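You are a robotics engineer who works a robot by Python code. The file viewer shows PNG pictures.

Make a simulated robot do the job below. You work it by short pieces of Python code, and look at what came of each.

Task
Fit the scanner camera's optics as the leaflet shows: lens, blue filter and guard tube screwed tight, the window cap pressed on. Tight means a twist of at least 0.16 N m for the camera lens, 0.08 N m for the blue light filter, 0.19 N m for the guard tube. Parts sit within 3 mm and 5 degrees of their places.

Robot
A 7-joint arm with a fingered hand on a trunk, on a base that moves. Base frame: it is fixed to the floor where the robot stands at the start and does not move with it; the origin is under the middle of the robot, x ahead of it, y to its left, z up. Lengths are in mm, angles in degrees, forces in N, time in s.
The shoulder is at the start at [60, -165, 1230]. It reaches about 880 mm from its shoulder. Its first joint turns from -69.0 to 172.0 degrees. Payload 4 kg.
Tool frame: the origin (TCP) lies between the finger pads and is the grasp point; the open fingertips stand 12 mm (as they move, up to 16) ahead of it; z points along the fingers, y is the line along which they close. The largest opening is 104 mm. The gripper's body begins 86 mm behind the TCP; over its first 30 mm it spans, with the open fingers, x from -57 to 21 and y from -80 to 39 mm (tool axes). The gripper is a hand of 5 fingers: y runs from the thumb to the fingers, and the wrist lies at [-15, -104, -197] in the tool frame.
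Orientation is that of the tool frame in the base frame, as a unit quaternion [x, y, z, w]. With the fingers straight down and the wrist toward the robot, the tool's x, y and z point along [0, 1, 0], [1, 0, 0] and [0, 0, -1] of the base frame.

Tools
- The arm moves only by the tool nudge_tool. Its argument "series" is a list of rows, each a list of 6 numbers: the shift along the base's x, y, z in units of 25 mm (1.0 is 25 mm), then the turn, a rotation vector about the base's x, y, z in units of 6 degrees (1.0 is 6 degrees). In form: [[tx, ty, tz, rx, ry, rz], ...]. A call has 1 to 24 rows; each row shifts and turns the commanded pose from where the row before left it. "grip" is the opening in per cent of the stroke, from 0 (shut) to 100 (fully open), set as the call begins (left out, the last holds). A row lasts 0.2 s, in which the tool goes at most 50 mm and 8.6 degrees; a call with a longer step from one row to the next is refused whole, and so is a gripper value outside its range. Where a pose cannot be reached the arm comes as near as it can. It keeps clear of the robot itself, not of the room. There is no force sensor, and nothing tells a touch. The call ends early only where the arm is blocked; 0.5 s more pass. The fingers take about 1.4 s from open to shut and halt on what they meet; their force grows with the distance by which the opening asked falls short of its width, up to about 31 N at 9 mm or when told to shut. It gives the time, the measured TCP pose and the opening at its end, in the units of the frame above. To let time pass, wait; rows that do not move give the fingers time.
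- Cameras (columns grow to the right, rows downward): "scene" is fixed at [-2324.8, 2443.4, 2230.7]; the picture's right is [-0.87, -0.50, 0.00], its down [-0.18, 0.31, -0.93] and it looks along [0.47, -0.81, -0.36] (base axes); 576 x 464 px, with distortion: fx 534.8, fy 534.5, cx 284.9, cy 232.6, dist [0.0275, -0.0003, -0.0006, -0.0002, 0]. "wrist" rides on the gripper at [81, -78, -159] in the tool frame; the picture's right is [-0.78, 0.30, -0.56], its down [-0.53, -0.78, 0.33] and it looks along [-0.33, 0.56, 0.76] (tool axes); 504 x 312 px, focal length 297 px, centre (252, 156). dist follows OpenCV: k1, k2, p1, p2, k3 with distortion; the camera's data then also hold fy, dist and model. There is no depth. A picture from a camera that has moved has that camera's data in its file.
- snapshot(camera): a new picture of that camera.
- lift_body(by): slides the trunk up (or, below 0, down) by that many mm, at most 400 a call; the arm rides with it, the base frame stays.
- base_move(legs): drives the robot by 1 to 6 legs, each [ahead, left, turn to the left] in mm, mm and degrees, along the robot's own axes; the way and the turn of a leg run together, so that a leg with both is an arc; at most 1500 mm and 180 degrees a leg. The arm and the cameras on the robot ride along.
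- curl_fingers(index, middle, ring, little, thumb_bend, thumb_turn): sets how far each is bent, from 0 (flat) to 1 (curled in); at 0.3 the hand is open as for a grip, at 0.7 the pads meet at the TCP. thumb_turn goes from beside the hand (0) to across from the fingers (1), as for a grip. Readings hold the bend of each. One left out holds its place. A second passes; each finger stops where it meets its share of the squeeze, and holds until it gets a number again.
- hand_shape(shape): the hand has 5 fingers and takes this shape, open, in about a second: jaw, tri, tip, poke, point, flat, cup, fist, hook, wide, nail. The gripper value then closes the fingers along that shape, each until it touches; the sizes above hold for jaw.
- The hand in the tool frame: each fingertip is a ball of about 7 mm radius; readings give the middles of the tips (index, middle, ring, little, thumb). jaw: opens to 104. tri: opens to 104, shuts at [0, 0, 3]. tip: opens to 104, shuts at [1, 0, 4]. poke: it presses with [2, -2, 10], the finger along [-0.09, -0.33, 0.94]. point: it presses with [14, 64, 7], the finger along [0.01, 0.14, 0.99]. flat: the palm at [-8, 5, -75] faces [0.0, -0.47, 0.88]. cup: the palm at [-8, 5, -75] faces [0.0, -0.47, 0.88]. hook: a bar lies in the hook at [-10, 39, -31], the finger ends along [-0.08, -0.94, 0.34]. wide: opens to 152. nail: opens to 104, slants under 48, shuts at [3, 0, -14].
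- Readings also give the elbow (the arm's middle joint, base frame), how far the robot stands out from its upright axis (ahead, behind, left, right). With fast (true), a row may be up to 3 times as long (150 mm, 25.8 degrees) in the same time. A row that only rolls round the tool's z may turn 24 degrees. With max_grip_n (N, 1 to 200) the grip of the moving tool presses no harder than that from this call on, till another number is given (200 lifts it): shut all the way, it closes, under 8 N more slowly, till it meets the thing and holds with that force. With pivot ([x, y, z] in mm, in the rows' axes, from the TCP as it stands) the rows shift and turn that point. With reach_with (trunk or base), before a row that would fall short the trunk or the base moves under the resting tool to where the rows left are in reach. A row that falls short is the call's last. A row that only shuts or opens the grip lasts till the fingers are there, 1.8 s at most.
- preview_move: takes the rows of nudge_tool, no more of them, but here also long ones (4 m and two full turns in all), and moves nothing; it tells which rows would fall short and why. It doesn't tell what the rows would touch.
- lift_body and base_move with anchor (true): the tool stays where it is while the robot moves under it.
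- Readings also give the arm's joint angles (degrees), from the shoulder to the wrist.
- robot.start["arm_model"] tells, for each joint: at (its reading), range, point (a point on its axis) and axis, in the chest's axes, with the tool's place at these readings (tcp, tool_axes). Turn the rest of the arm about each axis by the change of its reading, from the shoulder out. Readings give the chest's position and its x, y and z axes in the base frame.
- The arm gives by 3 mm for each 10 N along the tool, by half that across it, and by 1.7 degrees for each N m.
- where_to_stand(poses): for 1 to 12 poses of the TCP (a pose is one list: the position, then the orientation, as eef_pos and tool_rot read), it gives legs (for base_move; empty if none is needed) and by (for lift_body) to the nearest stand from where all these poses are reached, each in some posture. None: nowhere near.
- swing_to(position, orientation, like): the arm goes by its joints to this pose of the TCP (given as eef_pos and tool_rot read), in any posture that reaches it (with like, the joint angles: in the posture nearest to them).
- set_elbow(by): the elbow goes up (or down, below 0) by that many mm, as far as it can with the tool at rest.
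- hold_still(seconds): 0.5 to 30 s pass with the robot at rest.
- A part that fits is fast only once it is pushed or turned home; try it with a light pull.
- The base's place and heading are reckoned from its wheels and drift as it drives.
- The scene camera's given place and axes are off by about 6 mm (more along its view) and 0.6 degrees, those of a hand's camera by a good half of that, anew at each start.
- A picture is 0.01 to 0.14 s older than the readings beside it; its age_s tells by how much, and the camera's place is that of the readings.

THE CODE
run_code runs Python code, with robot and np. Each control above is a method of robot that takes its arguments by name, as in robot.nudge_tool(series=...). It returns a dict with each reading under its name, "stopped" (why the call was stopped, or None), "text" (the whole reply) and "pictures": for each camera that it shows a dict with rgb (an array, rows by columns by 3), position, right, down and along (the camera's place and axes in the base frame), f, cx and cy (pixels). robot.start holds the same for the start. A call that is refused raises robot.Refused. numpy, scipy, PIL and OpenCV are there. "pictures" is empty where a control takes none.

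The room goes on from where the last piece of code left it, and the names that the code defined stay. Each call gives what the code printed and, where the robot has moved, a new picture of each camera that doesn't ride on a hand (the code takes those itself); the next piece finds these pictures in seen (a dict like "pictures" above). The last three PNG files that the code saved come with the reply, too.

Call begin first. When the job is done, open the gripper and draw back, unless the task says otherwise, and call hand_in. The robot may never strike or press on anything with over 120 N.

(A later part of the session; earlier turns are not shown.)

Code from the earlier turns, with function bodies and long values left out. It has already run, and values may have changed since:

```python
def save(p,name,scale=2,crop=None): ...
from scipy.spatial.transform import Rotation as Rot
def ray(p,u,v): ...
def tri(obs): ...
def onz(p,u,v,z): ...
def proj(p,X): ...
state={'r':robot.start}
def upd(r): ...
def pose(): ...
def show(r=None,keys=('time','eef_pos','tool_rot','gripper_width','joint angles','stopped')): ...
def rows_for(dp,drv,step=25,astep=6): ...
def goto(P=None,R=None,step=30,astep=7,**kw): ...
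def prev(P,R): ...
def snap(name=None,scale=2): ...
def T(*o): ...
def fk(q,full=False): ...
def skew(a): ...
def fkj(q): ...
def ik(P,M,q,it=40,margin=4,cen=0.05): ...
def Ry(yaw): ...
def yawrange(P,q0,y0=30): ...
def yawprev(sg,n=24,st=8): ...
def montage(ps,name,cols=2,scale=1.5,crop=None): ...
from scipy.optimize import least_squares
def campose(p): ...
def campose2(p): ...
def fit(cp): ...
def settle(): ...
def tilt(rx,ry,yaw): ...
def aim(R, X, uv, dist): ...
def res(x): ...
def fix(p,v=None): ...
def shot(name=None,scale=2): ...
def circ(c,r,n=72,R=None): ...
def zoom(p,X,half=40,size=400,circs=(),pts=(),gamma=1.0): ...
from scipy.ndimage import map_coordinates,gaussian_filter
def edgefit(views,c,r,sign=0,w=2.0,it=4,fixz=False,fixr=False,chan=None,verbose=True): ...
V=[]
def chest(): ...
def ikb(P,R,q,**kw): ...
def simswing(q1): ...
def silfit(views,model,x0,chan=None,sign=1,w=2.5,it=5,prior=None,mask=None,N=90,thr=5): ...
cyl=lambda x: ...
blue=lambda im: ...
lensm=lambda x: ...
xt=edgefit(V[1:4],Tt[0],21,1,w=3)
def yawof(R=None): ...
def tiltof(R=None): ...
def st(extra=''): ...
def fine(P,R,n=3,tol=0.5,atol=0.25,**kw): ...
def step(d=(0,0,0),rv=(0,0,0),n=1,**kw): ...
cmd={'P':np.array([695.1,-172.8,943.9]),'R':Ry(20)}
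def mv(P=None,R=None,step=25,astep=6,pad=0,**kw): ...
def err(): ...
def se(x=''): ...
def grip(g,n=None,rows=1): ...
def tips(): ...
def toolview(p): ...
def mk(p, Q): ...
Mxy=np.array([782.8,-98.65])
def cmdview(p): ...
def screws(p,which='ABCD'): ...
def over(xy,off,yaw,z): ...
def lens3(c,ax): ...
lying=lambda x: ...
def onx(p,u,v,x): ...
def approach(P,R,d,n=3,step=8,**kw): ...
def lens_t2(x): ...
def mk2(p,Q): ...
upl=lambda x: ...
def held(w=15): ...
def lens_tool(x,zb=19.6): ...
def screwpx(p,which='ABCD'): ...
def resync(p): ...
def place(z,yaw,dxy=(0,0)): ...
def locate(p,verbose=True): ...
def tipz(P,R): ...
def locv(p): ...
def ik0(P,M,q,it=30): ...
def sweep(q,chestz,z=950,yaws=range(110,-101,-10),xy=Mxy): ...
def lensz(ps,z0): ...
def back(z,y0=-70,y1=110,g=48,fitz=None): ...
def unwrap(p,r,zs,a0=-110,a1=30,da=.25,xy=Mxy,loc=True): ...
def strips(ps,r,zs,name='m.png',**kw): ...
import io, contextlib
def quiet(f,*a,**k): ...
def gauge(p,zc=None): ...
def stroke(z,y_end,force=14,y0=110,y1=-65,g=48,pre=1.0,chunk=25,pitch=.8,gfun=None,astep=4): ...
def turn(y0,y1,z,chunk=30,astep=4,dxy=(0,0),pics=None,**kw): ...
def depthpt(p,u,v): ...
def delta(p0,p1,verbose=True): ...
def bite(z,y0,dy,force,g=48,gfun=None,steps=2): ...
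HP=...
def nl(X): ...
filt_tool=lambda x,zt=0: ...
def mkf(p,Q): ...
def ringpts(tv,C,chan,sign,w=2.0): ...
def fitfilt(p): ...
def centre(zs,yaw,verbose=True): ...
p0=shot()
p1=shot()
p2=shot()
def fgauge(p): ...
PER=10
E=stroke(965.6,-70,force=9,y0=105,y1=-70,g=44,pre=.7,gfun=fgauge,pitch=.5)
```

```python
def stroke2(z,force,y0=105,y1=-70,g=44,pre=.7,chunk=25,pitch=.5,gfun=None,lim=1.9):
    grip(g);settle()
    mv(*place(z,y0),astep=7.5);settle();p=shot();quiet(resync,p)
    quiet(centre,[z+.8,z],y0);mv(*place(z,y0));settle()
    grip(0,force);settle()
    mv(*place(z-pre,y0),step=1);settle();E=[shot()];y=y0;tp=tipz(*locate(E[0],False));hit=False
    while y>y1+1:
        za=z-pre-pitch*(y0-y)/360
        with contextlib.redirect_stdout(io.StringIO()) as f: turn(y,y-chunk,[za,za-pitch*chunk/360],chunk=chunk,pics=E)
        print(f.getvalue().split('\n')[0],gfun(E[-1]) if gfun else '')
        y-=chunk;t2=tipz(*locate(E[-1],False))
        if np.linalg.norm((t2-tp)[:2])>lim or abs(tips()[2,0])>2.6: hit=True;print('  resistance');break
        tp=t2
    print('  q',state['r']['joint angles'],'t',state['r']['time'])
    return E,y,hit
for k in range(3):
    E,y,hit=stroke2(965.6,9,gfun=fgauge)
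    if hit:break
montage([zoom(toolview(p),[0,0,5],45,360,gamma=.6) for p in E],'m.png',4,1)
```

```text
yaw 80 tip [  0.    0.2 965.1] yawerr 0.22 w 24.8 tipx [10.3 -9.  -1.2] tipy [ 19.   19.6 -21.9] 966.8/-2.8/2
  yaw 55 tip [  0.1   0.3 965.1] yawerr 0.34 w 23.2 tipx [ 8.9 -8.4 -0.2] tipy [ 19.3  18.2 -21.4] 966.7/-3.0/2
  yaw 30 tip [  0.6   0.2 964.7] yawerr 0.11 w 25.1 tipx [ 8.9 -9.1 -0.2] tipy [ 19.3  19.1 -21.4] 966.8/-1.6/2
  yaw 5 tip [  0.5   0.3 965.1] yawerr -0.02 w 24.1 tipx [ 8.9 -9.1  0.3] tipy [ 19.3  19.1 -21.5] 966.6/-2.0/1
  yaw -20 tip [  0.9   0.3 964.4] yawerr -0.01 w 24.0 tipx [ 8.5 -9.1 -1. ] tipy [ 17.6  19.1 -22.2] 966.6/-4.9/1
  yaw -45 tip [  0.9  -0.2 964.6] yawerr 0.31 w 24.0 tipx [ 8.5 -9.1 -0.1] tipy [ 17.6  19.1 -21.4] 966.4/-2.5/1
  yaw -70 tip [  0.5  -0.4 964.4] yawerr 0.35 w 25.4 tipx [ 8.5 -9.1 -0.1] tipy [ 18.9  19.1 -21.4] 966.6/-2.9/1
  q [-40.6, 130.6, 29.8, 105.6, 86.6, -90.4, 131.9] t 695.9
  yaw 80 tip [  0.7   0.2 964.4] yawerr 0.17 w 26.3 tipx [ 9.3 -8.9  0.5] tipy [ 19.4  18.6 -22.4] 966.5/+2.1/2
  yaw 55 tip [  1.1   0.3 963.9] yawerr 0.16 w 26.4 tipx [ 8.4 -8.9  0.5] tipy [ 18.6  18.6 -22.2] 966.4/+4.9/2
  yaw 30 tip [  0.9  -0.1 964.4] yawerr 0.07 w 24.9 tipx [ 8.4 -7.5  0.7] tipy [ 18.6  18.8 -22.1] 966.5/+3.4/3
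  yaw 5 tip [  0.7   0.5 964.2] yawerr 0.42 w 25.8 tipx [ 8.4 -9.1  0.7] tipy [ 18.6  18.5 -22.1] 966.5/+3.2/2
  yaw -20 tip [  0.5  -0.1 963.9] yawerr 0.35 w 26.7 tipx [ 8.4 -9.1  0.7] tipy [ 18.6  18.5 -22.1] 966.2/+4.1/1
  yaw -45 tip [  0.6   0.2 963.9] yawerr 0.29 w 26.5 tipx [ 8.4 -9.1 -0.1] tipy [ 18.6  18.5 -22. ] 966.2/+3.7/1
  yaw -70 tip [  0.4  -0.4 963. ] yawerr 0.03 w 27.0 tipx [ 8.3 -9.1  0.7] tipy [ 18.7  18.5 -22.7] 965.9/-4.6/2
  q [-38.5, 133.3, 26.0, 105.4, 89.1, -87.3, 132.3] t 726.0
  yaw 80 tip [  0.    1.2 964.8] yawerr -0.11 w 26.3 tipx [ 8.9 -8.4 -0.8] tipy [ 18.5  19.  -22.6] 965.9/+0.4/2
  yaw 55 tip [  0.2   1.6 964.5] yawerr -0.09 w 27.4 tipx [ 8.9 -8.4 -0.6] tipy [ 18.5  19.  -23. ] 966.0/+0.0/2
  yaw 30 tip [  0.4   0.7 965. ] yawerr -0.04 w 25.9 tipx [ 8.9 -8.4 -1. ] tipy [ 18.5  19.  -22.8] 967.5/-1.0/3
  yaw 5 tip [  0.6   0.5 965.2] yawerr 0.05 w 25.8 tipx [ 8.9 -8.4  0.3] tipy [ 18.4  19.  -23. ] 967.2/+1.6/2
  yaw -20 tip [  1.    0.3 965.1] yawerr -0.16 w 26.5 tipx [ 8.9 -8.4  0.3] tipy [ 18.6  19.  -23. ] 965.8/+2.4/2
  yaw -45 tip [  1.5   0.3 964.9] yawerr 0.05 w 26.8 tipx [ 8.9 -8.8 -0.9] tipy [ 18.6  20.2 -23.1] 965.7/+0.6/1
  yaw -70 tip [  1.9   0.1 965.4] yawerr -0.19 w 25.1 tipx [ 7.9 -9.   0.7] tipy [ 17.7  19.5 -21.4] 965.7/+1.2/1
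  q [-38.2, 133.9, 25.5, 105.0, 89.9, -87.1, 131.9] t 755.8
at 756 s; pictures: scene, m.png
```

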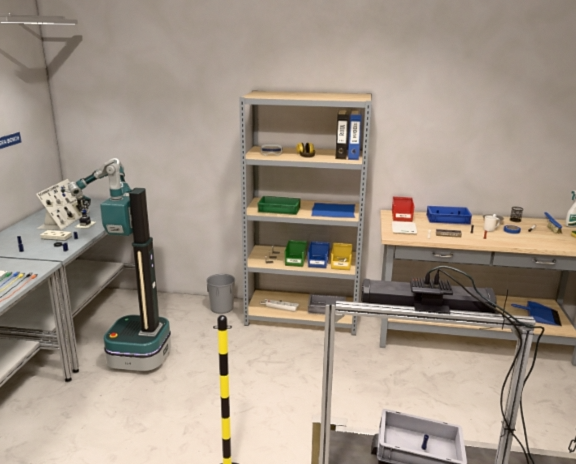

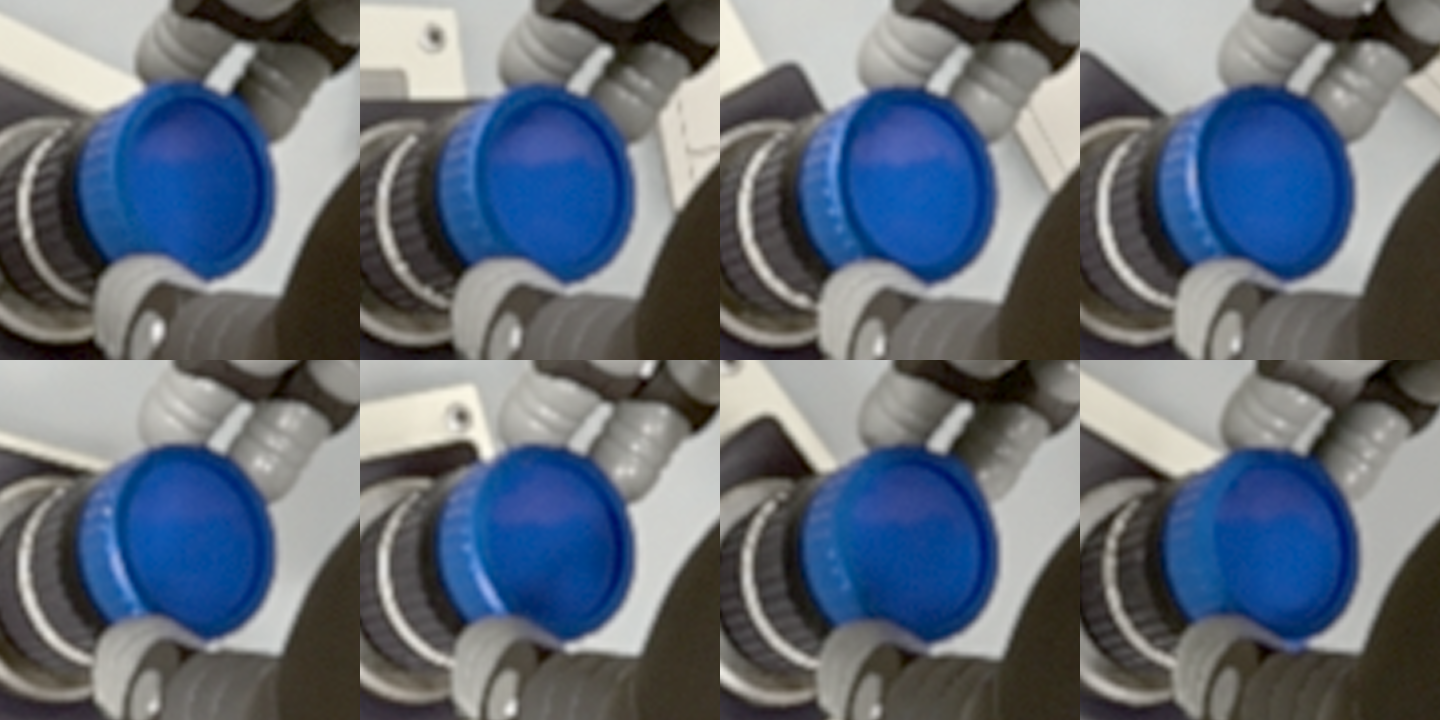

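```python
for k in range(3):
    E,y,hit=stroke2(965.0,9,gfun=fgauge)
    if hit:break
montage([zoom(toolview(p),[0,0,5],45,360,gamma=.6) for p in E],'m.png',4,1)
```

```text
yaw 80 tip [ -0.   -0.  964.5] yawerr 0.29 w 26.5 tipx [ 9.3 -8.9 -1.3] tipy [ 20.4  19.4 -22.2] 965.5/-2.5/2
  yaw 55 tip [ -0.3   0.3 964.3] yawerr 0.15 w 27.2 tipx [ 9.3 -9.3 -0.6] tipy [ 20.4  20.2 -20.9] 965.7/+1.0/3
  yaw 30 tip [ -0.    0.4 964.1] yawerr 0.45 w 27.7 tipx [ 9.2 -9.3  0.8] tipy [ 18.6  20.2 -21.7] 967.5/-5.0/3
  yaw 5 tip [  0.2   0.7 964.7] yawerr 0.42 w 24.9 tipx [ 10.2 -10.   -2.1] tipy [ 19.1  18.8 -22.1] 968.1/-0.2/2
  yaw -20 tip [  0.7   1.9 964.4] yawerr 0.25 w 25.8 tipx [  8.2 -10.4   1.3] tipy [ 19.2  19.5 -21.2] 965.8/-4.1/2
  yaw -45 tip [ -0.3  -0.9 964.2] yawerr 0.34 w 25.9 tipx [ 7.9 -8.  -2.4] tipy [ 19.6  18.9 -22.2] 965.6/+1.3/1
  resistance
  q [-30.4, 127.0, 20.8, 113.9, 77.3, -77.1, 113.9] t 783.0
at 783 s; pictures: scene, m.png
```

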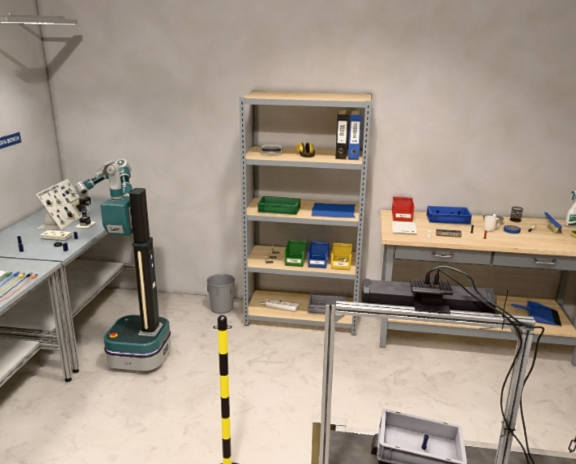

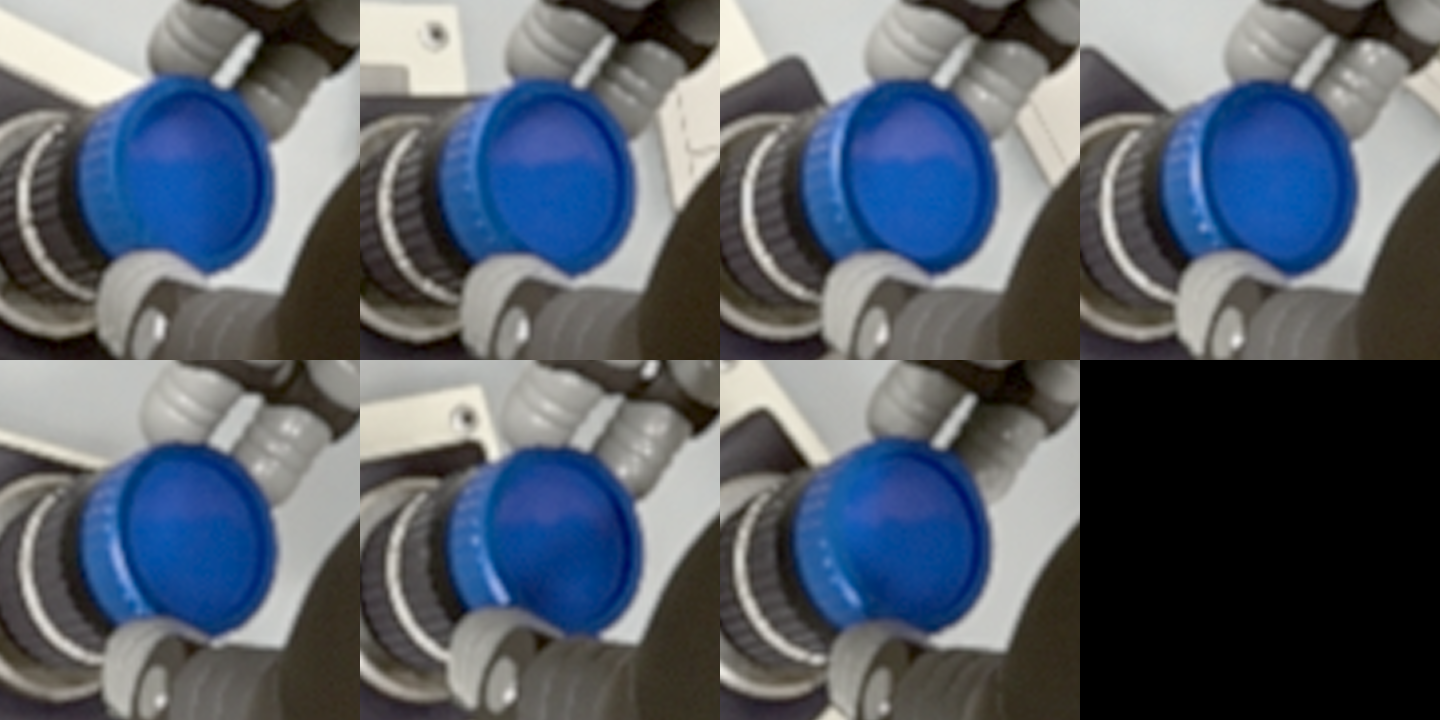

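```python
pa=shot();grip(44);settle();pb=shot();delta(pa,pb)
B3=bite(965.4,72,12,14,g=44,gfun=fgauge,steps=3)
montage([zoom(toolview(p),[0,0,5],45,480,gamma=.6) for p in B3],'m.png',3,1)
```

```text
delta [ 1.18  0.9   0.27  0.01  0.08 -0.02] sd [0.07 0.05 0.15 0.02 0.05 0.01] n 62
   loc AB true-cmd [0.64 0.5  0.21] [0.03 0.04 0.03]
 gripped
   delta [ 0.21  0.38 -0.35  0.08 -0.09 -0.02] sd [0.08 0.07 0.13 0.03 0.03 0.02] n 44
  yaw 68 tip [ -0.4   0.5 966.1] yawerr 0.32 w 25.7 tipx [ 9.  -8.9 -0.3] tipy [ 19.1  19.3 -21.5]
  yaw 64 tip [ -0.8   0.8 966.4] yawerr 0.24 w 25.1 tipx [ 9.1 -8.9 -1.6] tipy [ 17.8  19.3 -21.6]
  yaw 60 tip [ -0.9   0.5 966.4] yawerr 0.42 w 24.7 tipx [ 9.1 -8.9  0.9] tipy [ 17.8  19.3 -20.4]
  q [-18.9, 101.0, 17.9, 99.6, 118.7, -54.2, -32.2] t 796.0
 spring-back
   delta [ 0.47 -0.76  0.31 -0.17  0.   -0.33] sd [0.27 0.18 0.4  0.08 0.08 0.06] n 62
 twist ~ 0.20 Nm ['965.6/-2.2/2', '965.6/-2.6/2', '965.7/+3.8/2', '965.6/+0.6/2', '965.6/-4.3/2', '965.5/-4.2/2']
at 799 s; pictures: scene, m.png
```

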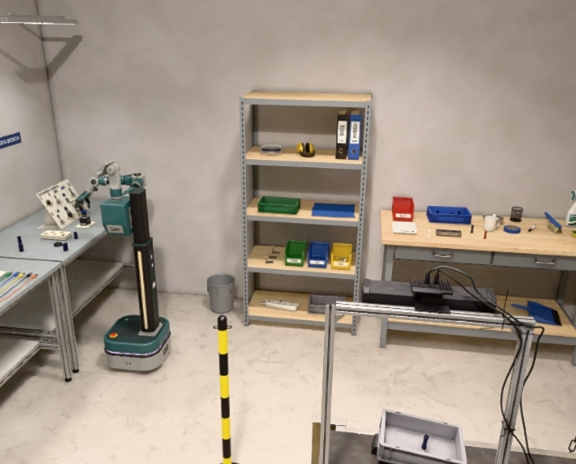

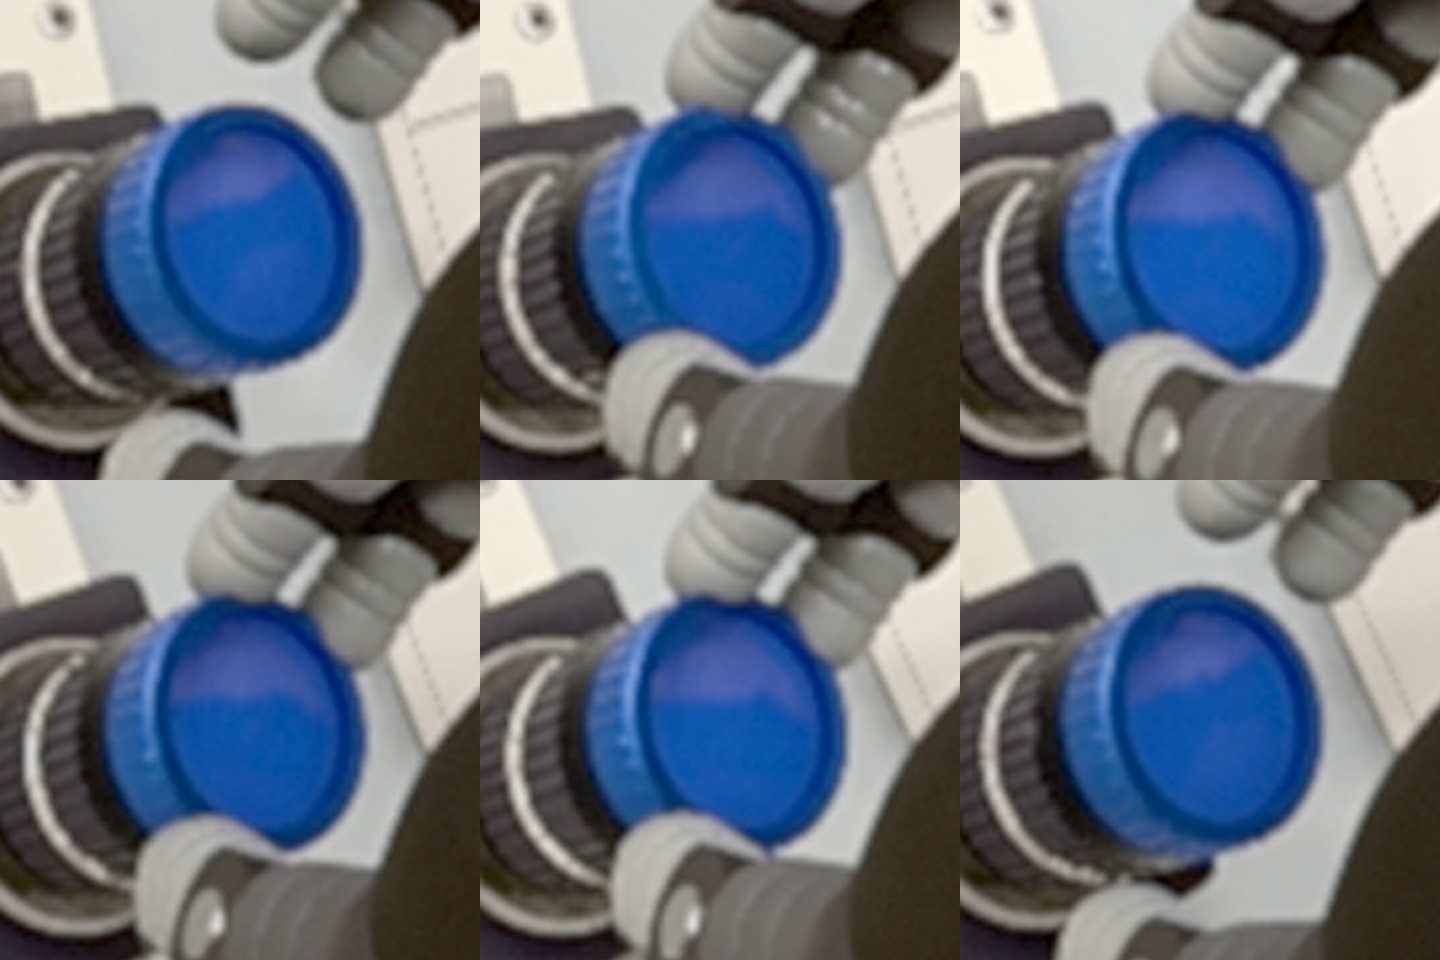

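```python
def sideview(zlook=930,zsafe=1020,uv=(305,55),d=245):
    Rs=Rot.from_euler('z',22,degrees=True)*tilt(-48,0,22);Ps=aim(Rs,[783,-99,zlook],uv,d)
    mv([cmd['P'][0],cmd['P'][1],zsafe],step=10)
    mv([Ps[0],Ps[1],zsafe],Ry(44),grip=30);se()
    t=prev(Ps,Rs).split('\n')[0];print(t,np.round(Ps),nl(Ps+Rs.apply(HP)).tolist())
    assert t.startswith('every')
    mv(Ps,Rs,step=12,astep=5);settle();se()
    return shot()
sv2=sideview(945);svl=locv(sv2)
montage([zoom(svl,[783,-99,950],50,700,c_,gamma=.6) for c_ in((),[(np.r_[Mxy,927.5],21.2),(np.r_[Mxy,945.5],16.5),(np.r_[Mxy,966],15.8),(np.r_[Mxy,975],15.8)])],'m.png',2,1)
save(sv2,'w.png',2)
```

```text
t 801.8 cmd [ 719.7 -207.9 1020. ] yaw 44.0 err [0.2 0.8 0.5] [-0.22 -0.53 -0.16] w 30.7 q [-7.3, 65.5, 46.6, 108.9, 86.1, -96.6, -16.3] elz 1012.3
every row is in reach [ 720. -208.  933.] [[-69, -63, 924], [-69, -32, 949], [-79, 5, 975], [-64, -74, 937], [-65, -44, 963], [-129, -94, 931], [-146, -82, 946], [-76, -56, 980], [-78, -62, 1000], [-237, 51, 979], [-247, 8, 1076]]
 t 805.2 cmd [ 719.7 -207.9  933.1] yaw 44.0 err [ 0.6 -1.4  1.3] [-0.2  -0.09  0.31] w 30.7 q [-25.8, 43.1, 39.7, 138.0, 30.7, -72.2, -30.6] elz 914.9
at 805 s; pictures: scene, m.png, w.png
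```

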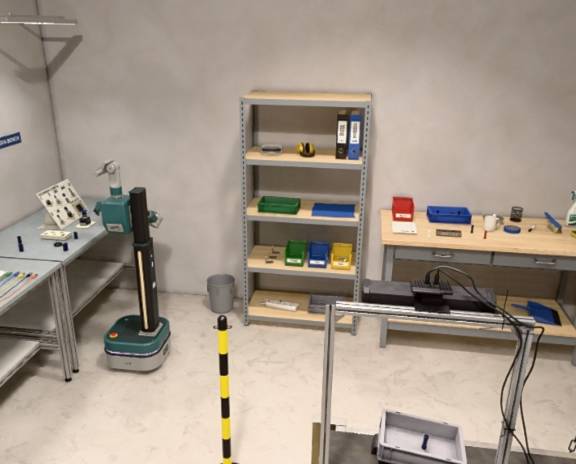

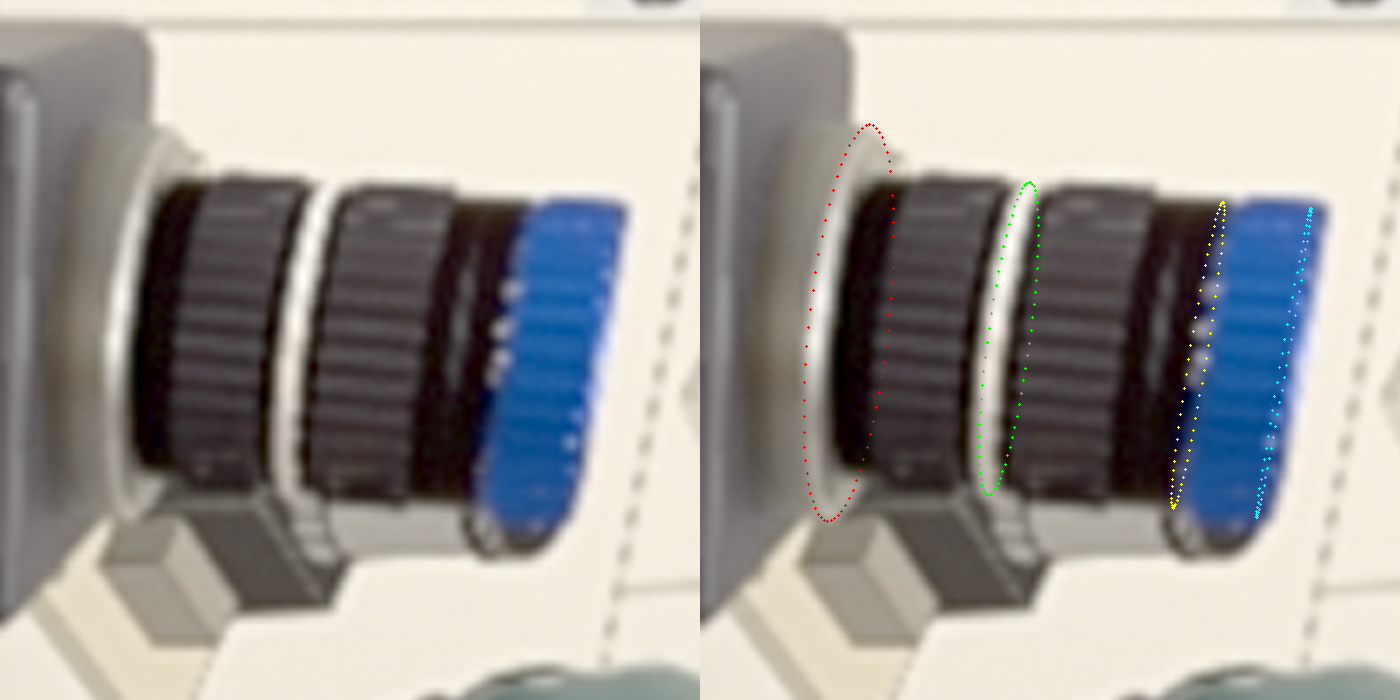

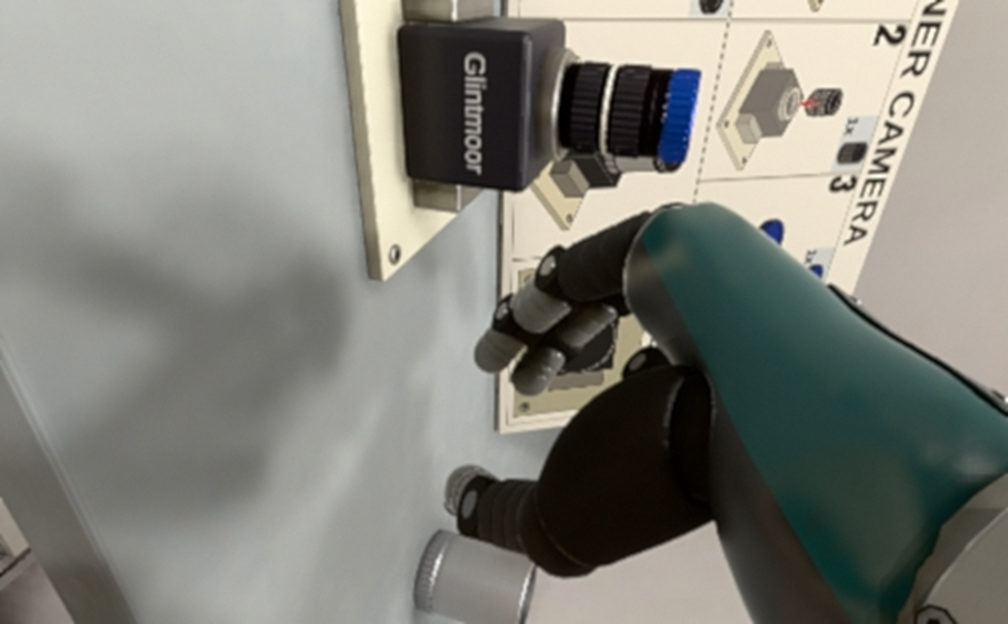

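```python
print(state['r']['elbow'])
mv([725,-230,1000],Ry(30),step=12,astep=5,grip=70);se();print(state['r']['elbow'])
r=upd(robot.set_elbow(by=120));cmd['P'],cmd['R']=pose();se();print(state['r']['elbow'])
Txy=xt[:2].copy()
for yw in (0,20):print(prev([Txy[0],Txy[1],975],Ry(yw)).split('\n')[0], np.round(ikb([Txy[0],Txy[1],910],Ry(yw),state['r']['joint angles'])[0]))
```

```text
[309.9, -325.1, 914.9]
 t 807.7 cmd [ 725. -230. 1000.] yaw 30.0 err [-0.8 -1.4  1.5] [0.17 0.3  0.25] w 74.6 q [-6.2, 59.9, 47.9, 110.6, 74.9, -98.4, -8.5] elz 977.9
[413.2, -347.1, 977.9]
 t 809.6 cmd [ 723.8 -231.5 1001.5] yaw 30.3 err [0. 0. 0.] [0. 0. 0.] w 74.6 q [-65.0, 72.1, 83.3, 110.6, 92.0, -71.9, -5.4] elz 1097.5
[356.8, -401.6, 1097.5]
every row is in reach [-55.  91.  49.  67.  93. -48.  -0.]
every row is in reach [-56.  95.  45.  56. 120. -51. -38.]
at 810 s; pictures: scene
```

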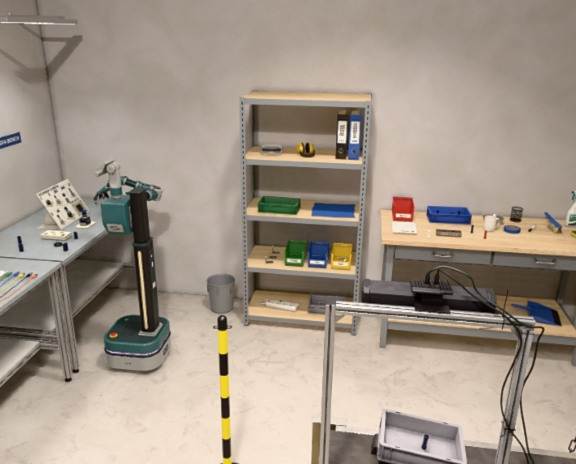

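```python
Tv=[]
for yaw,z in((-35,975),(-15,965),(5,960)):
    mv([Txy[0],Txy[1],z],Ry(yaw));settle();se();Tv.append(shot())
xt2=edgefit(Tv,[Txy[0],Txy[1],927.5],21,1,w=2.5)
for p in Tv: edgefit([p],xt2[:3],xt2[3],1,w=2,fixz=True,fixr=True)
tubem=lambda x,zb=861,zt=927.3:np.vstack([circ([x[0],x[1],zb],25.3),circ([x[0],x[1],zb+8],25.3),circ([x[0],x[1],zt],24)])
montage([zoom(p,[Txy[0],Txy[1],905],65,480,[(xt2[:3],xt2[3]),tubem(xt2)],gamma=.8) for p in Tv],'m.png',3,1)
```

```text
t 812.9 cmd [ 875.9 -381.2  975. ] yaw -35.0 err [-0.2 -0.5 -1.6] [-0.16  0.3  -0.38] w 74.6 q [-49.1, 93.2, 53.0, 76.3, 63.2, -69.3, 50.1] elz 1147.5
 t 814.6 cmd [ 875.9 -381.2  965. ] yaw -15.0 err [ 2.2  1.5 -1.2] [-0.35  0.45 -0.27] w 74.6 q [-47.7, 90.2, 52.6, 74.0, 73.9, -60.6, 24.5] elz 1139.7
 t 816.9 cmd [ 875.9 -381.2  960. ] yaw 5.0 err [ 0.5  0.7 -1.2] [-0.25  0.07 -0.38] w 74.6 q [-46.9, 90.2, 51.1, 67.3, 91.9, -57.1, -6.5] elz 1138.2
circle [ 874.68 -380.22  932.04   20.82] n 144 med 0.29
circle [ 874.37 -380.11  932.04   20.82] n 48 med 0.1
circle [ 875.79 -380.02  932.04   20.82] n 48 med 0.1
circle [ 874.55 -380.37  932.04   20.82] n 48 med 0.1
at 817 s; pictures: scene, m.png
```

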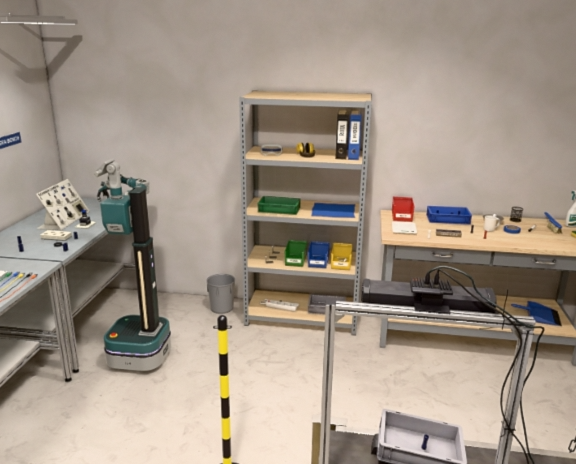

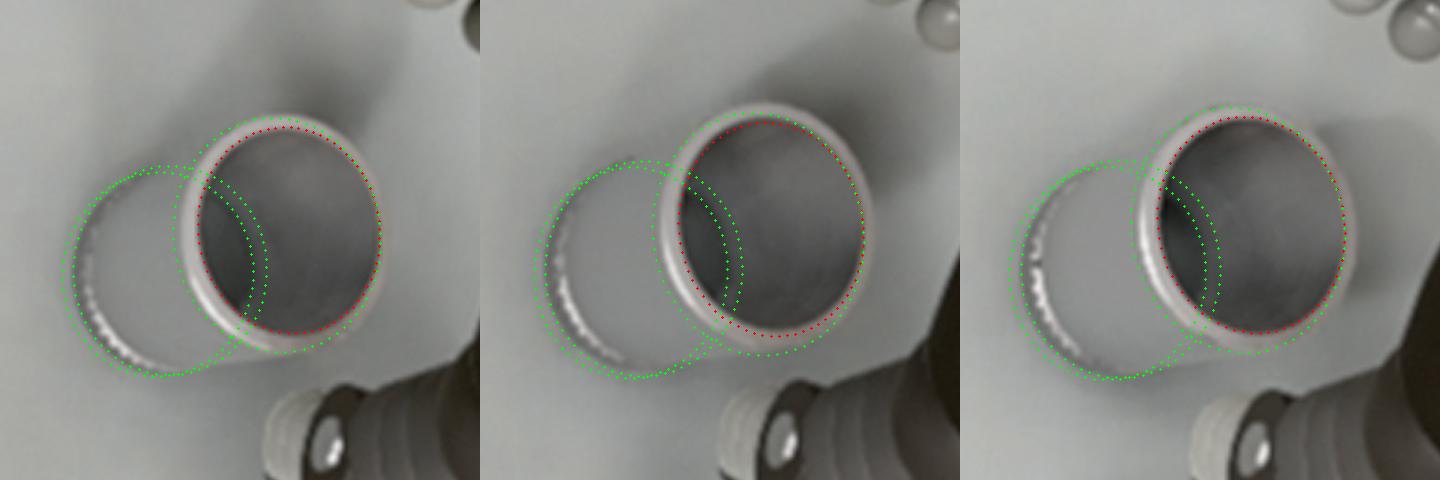

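```python
xt3=edgefit(Tv+V[1:4],[Txy[0],Txy[1],929],21,1,w=3)
for p in Tv: edgefit([p],xt3[:3],xt3[3],1,w=2,fixz=True,fixr=True)
Txy=xt3[:2].copy()
montage([zoom(p,[Txy[0],Txy[1],895],65,480,[(xt3[:3],xt3[3]),tubem(xt3,zt=xt3[2])],gamma=.8) for p in Tv+[V[1],V[2],svl]],'m2.png',3,1)
G=over(Txy,(0,0.4),5,912)
print(approach(G,Ry(5),[0,0,42],grip=64));se();print(tips().tolist())
k0=shot()
tv=toolview(k0)
xk=edgefit([tv],[0,0.4,912-xt3[2]],xt3[3],1,w=3,fixz=True,fixr=True)
montage([zoom(tv,[0,0,10],75,800,[(xk[:3],xk[3]),(np.r_[xk[:2],51],25.3)],gamma=.8)],'m.png',1,1)
```

```text
circle [ 876.13 -381.82  928.2    21.15] n 288 med 0.6
circle [ 874.64 -382.21  928.2    21.15] n 48 med 0.11
circle [ 876.79 -382.02  928.2    21.15] n 48 med 0.2
circle [ 876.25 -381.92  928.2    21.15] n 48 med 0.09
[-0.29  0.59 -1.7 ]
 t 822.0 cmd [ 875.7 -381.9  912. ] yaw 5.0 err [-0.2  0.5  2. ] [-0.15 -0.33  0.19] w 67.9 q [-50.3, 90.1, 46.0, 66.9, 96.7, -48.9, -8.5] elz 1135.6
[[8.0, 40.3, 3.9], [-8.1, 40.5, 4.0], [0.0, -41.5, 3.1]]
circle [  0.12  -0.48 -16.2   21.15] n 33 med 0.1
at 822 s; pictures: scene, m2.png, m.png
```

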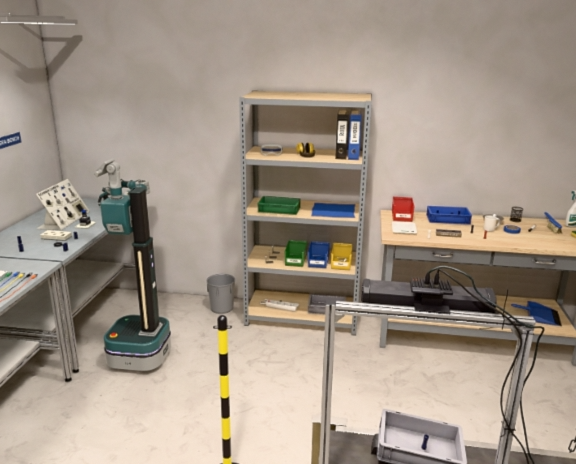

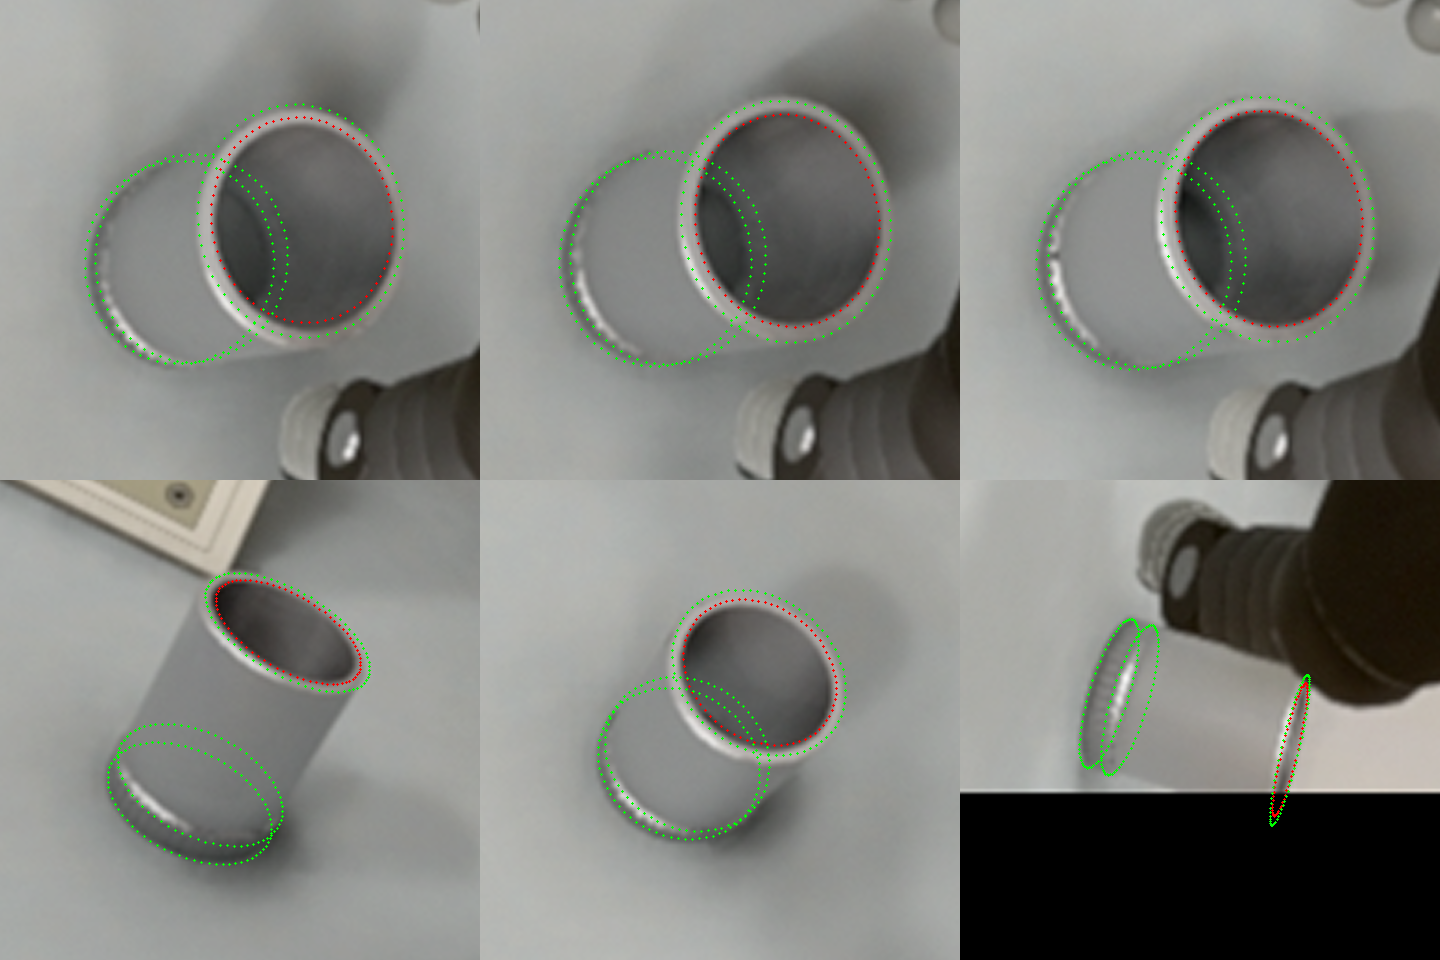

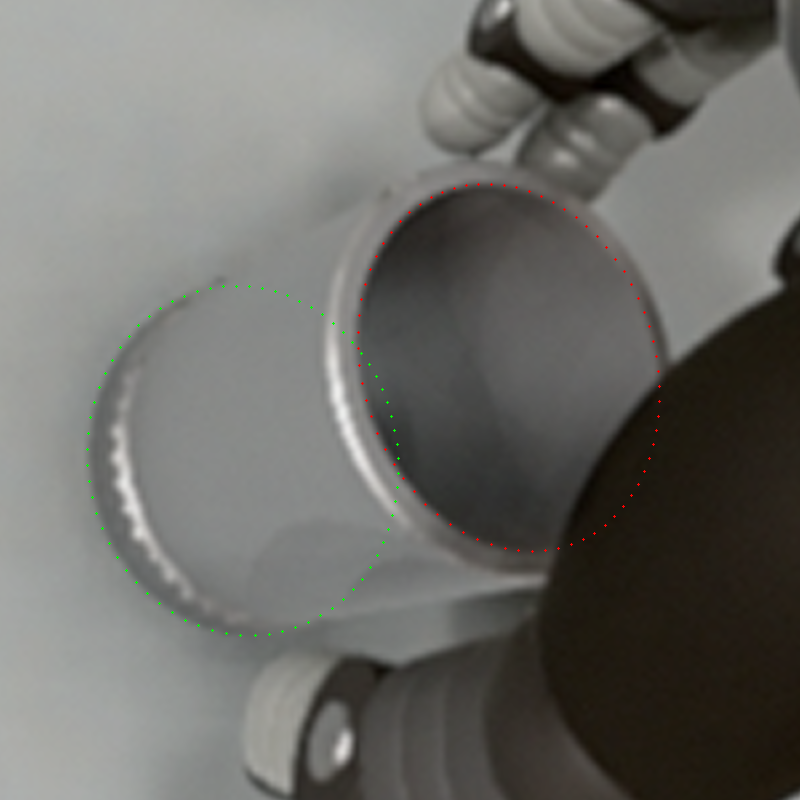

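```python
mv(cmd['P']+Ry(5).apply([0,-0.6,0])+[0,0,-1],step=1);settle();se();k0=shot()
grip(0,14);settle();se();print(tips().tolist());k1=shot()
mv(cmd['P']+[0,0,4],step=2);upd(robot.hold_still(seconds=3));se();print(tips().tolist());k2=shot()
def tubefit(p,verbose=True,zb=51,sign=1):
    tv=toolview(p);gray=lambda im:im.mean(2)
    top=np.array([0,0,zb-67.2]);bot=np.array([0,0,zb])
    for it in range(3):
        Q,n,ok,gm=ringpts(tv,circ(top,21.15,72),gray,1,2.5);ok&=(gm>8)&~((Q[:,0]>275)&(Q[:,1]>205))
        o=least_squares(lambda y:((proj(tv,circ(np.r_[y,top[2]],21.15,72))-Q)*n).sum(1)[ok],top[:2],loss='soft_l1',f_scale=.2);top[:2]=o.x
        an=np.radians(np.arange(-100,25,3));mkc=lambda y:np.c_[y[0]+25.3*np.cos(an),y[1]+25.3*np.sin(an),0*an+bot[2]]
        C=mkc(bot);Cc=proj(tv,C);cen_=proj(tv,bot);t=np.gradient(Cc,axis=0);n2=np.c_[t[:,1],-t[:,0]];n2/=np.linalg.norm(n2,axis=1)[:,None];n2*=np.sign(((Cc-cen_)*n2).sum(1))[:,None]
        ss=np.arange(-2.5,2.51,.1);QQ=Cc[:,None]+n2[:,None]*ss[None,:,None];g=tv['rgb'].astype(float).mean(2)
        f=lambda Q:map_coordinates(g,[Q[...,1]-.5,Q[...,0]-.5],order=3,mode='nearest')
        G=(f(QQ+n2[:,None]*.5)-f(QQ-n2[:,None]*.5))*sign;j=G.argmax(1);Q2=QQ[np.arange(len(C)),j];ok2=(j>0)&(j<len(ss)-1)&(G.max(1)>3)
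        o2=least_squares(lambda y:((proj(tv,mkc(y))-Q2)*n2).sum(1)[ok2],bot[:2],loss='soft_l1',f_scale=.2);bot[:2]=o2.x
    if verbose:print('top',top,ok.sum(),'bottom',bot,ok2.sum(),round(np.median(abs(o2.fun)),2))
    return top,bot
F=[tubefit(p) for p in(k0,k1,k2)]
montage([zoom(toolview(p),[0,0,15],70,480,[(f[0],21.15),(f[1],25.3)],gamma=.8) for p,f in zip((k0,k1,k2),F)],'m.png',3,1)
```

```text
t 823.1 cmd [ 875.1 -381.9  911. ] yaw 5.0 err [ 1.5  0.2 -1. ] [-0.15 -0.33  0.19] w 67.9 q [-50.4, 90.0, 45.8, 66.9, 96.8, -48.6, -8.5] elz 1131.8
 t 825.1 cmd [ 875.1 -381.9  911. ] yaw 5.0 err [ 1.4  0.1 -1.4] [-0.07 -0.25  0.19] w 40.7 q [-50.5, 90.0, 45.8, 67.0, 96.8, -48.6, -8.5] elz 1131.8
[[9.4, 25.8, 3.9], [-9.8, 26.1, 4.1], [0.3, -30.8, 2.9]]
 t 829.0 cmd [ 875.1 -381.9  915. ] yaw 5.0 err [0.9 1.3 0. ] [-0.15 -0.33  0.19] w 40.5 q [-49.9, 90.0, 46.1, 67.0, 96.4, -49.3, -8.4] elz 1137.1
[[9.4, 25.8, 3.9], [-9.8, 26.1, 4.1], [0.3, -30.8, 2.9]]
top [ -0.46   0.93 -16.2 ] 44 bottom [ 0  0 51] 42 0.05
top [ -0.06  -0.91 -16.2 ] 40 bottom [ 0 -1 51] 42 0.06
top [ -0.04  -0.93 -16.2 ] 42 bottom [ 0 -1 51] 38 0.09
at 829 s; pictures: scene, m.png
```

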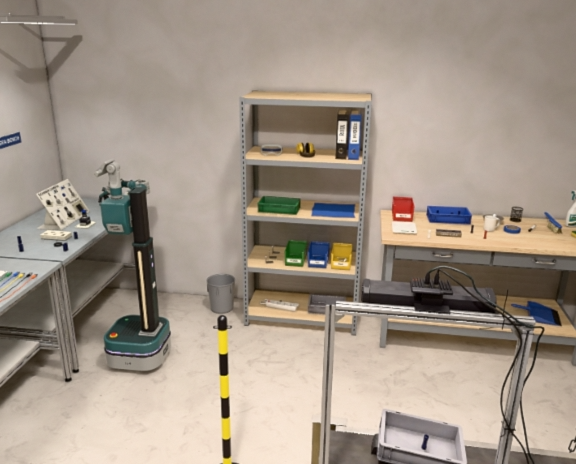

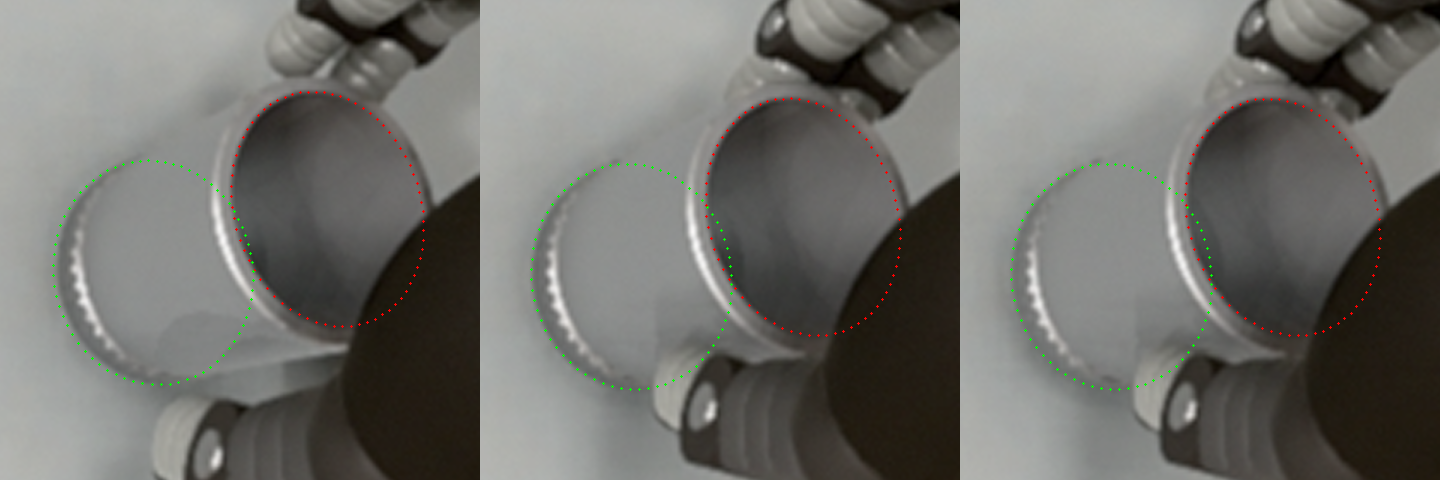

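```python
F=[tubefit(p,zb=50.0) for p in(k0,k1,k2)]
part={'o':F[2][1].copy(),'R':Rot.identity()}
for z in (955,1000,1045):
    mv([cmd['P'][0],cmd['P'][1],z],step=7);held(30)
se()
P0=cmd['P'].copy();P1,R1=place(995,40)
for k in (1,2,3,4):
    mv(P0+(P1-P0)*k/4,Ry(5+35/4*k),step=8,astep=3);held(30)
se();print(state['r']['chest position'])
k3=shot();tubefit(k3,zb=50.0)
print(prev(*place(995,105)).split('\n')[0])
save(k3,'w.png',2)
```

```text
top [ -0.05   0.38 -17.2 ] 43 bottom [-0.38  0.28 50.  ] 42 0.01
top [  0.33  -1.42 -17.2 ] 40 bottom [ 0.04 -1.45 50.  ] 42 0.08
top [  0.35  -1.46 -17.2 ] 42 bottom [ 0.05 -1.92 50.  ] 40 0.24
 t 834.2 cmd [ 875.1 -381.9 1045. ] yaw 5.0 err [-0.3  0.3 -0.2] [-0.07 -0.25  0.19] w 39.7 q [-36.7, 93.8, 53.1, 63.6, 90.2, -68.9, -7.9] elz 1157.8
 t 844.2 cmd [ 784.3  -97.4 1045. ] yaw 40.0 err [-2.6 -0.2 -0.3] [0.25 0.26 0.1 ] w 39.5 q [-32.0, 95.6, 47.1, 105.3, 97.6, -66.2, 1.9] elz 1168.6
[190.3, 60.1, 1137.6]
top [  2.09  -0.32 -17.2 ] 32 bottom [ 0.28  0.42 50.  ] 34 0.83
every row is in reach
at 844 s; pictures: scene, w.png
```

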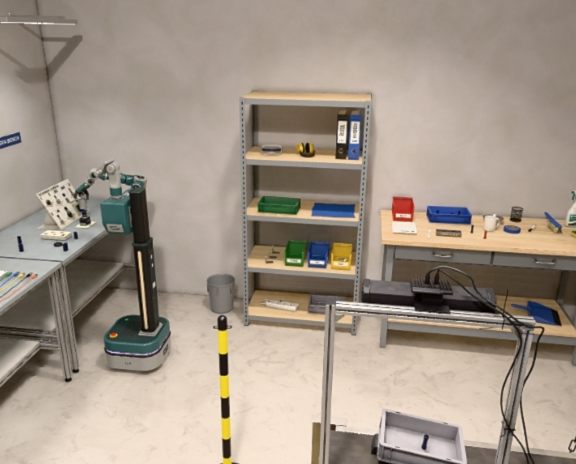

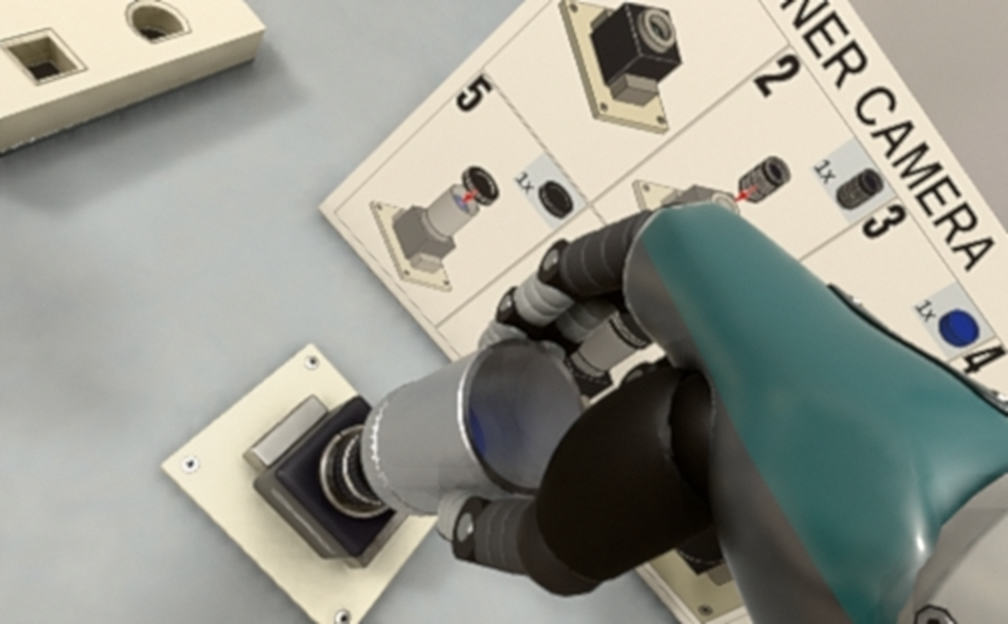

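```python
mv(*place(990,105),astep=3,step=6);settle();held(30);se();k4=shot();resync(k4)
f4=tubefit(k4,zb=50.0,sign=-1);f3=tubefit(k3,zb=50.0,sign=-1)
montage([zoom(toolview(p),[0,0,15],65,700,[(F[2][0],21.15),(F[2][1],25.3)],gamma=.8) for p in(k2,k3,k4)],'m.png',2,1)
```

```text
t 849.5 cmd [ 782.3  -96.8 1040. ] yaw 105.0 err [-0.7 -0.7  1.4] [ 0.3   0.39 -0.3 ] w 39.6 q [-49.6, 110.8, 52.5, 77.7, 139.3, -86.2, -78.6] elz 1215.1
   loc BC true-cmd [-1.22 -0.63  1.35] [ 0.3   0.44 -0.27]
top [ -0.29  -1.39 -17.2 ] 41 bottom [ 0.14 -2.4  50.  ] 36 0.14
top [  2.09  -0.32 -17.2 ] 32 bottom [ 1.35 -2.15 50.  ] 37 0.13
at 849 s; pictures: scene, m.png
```

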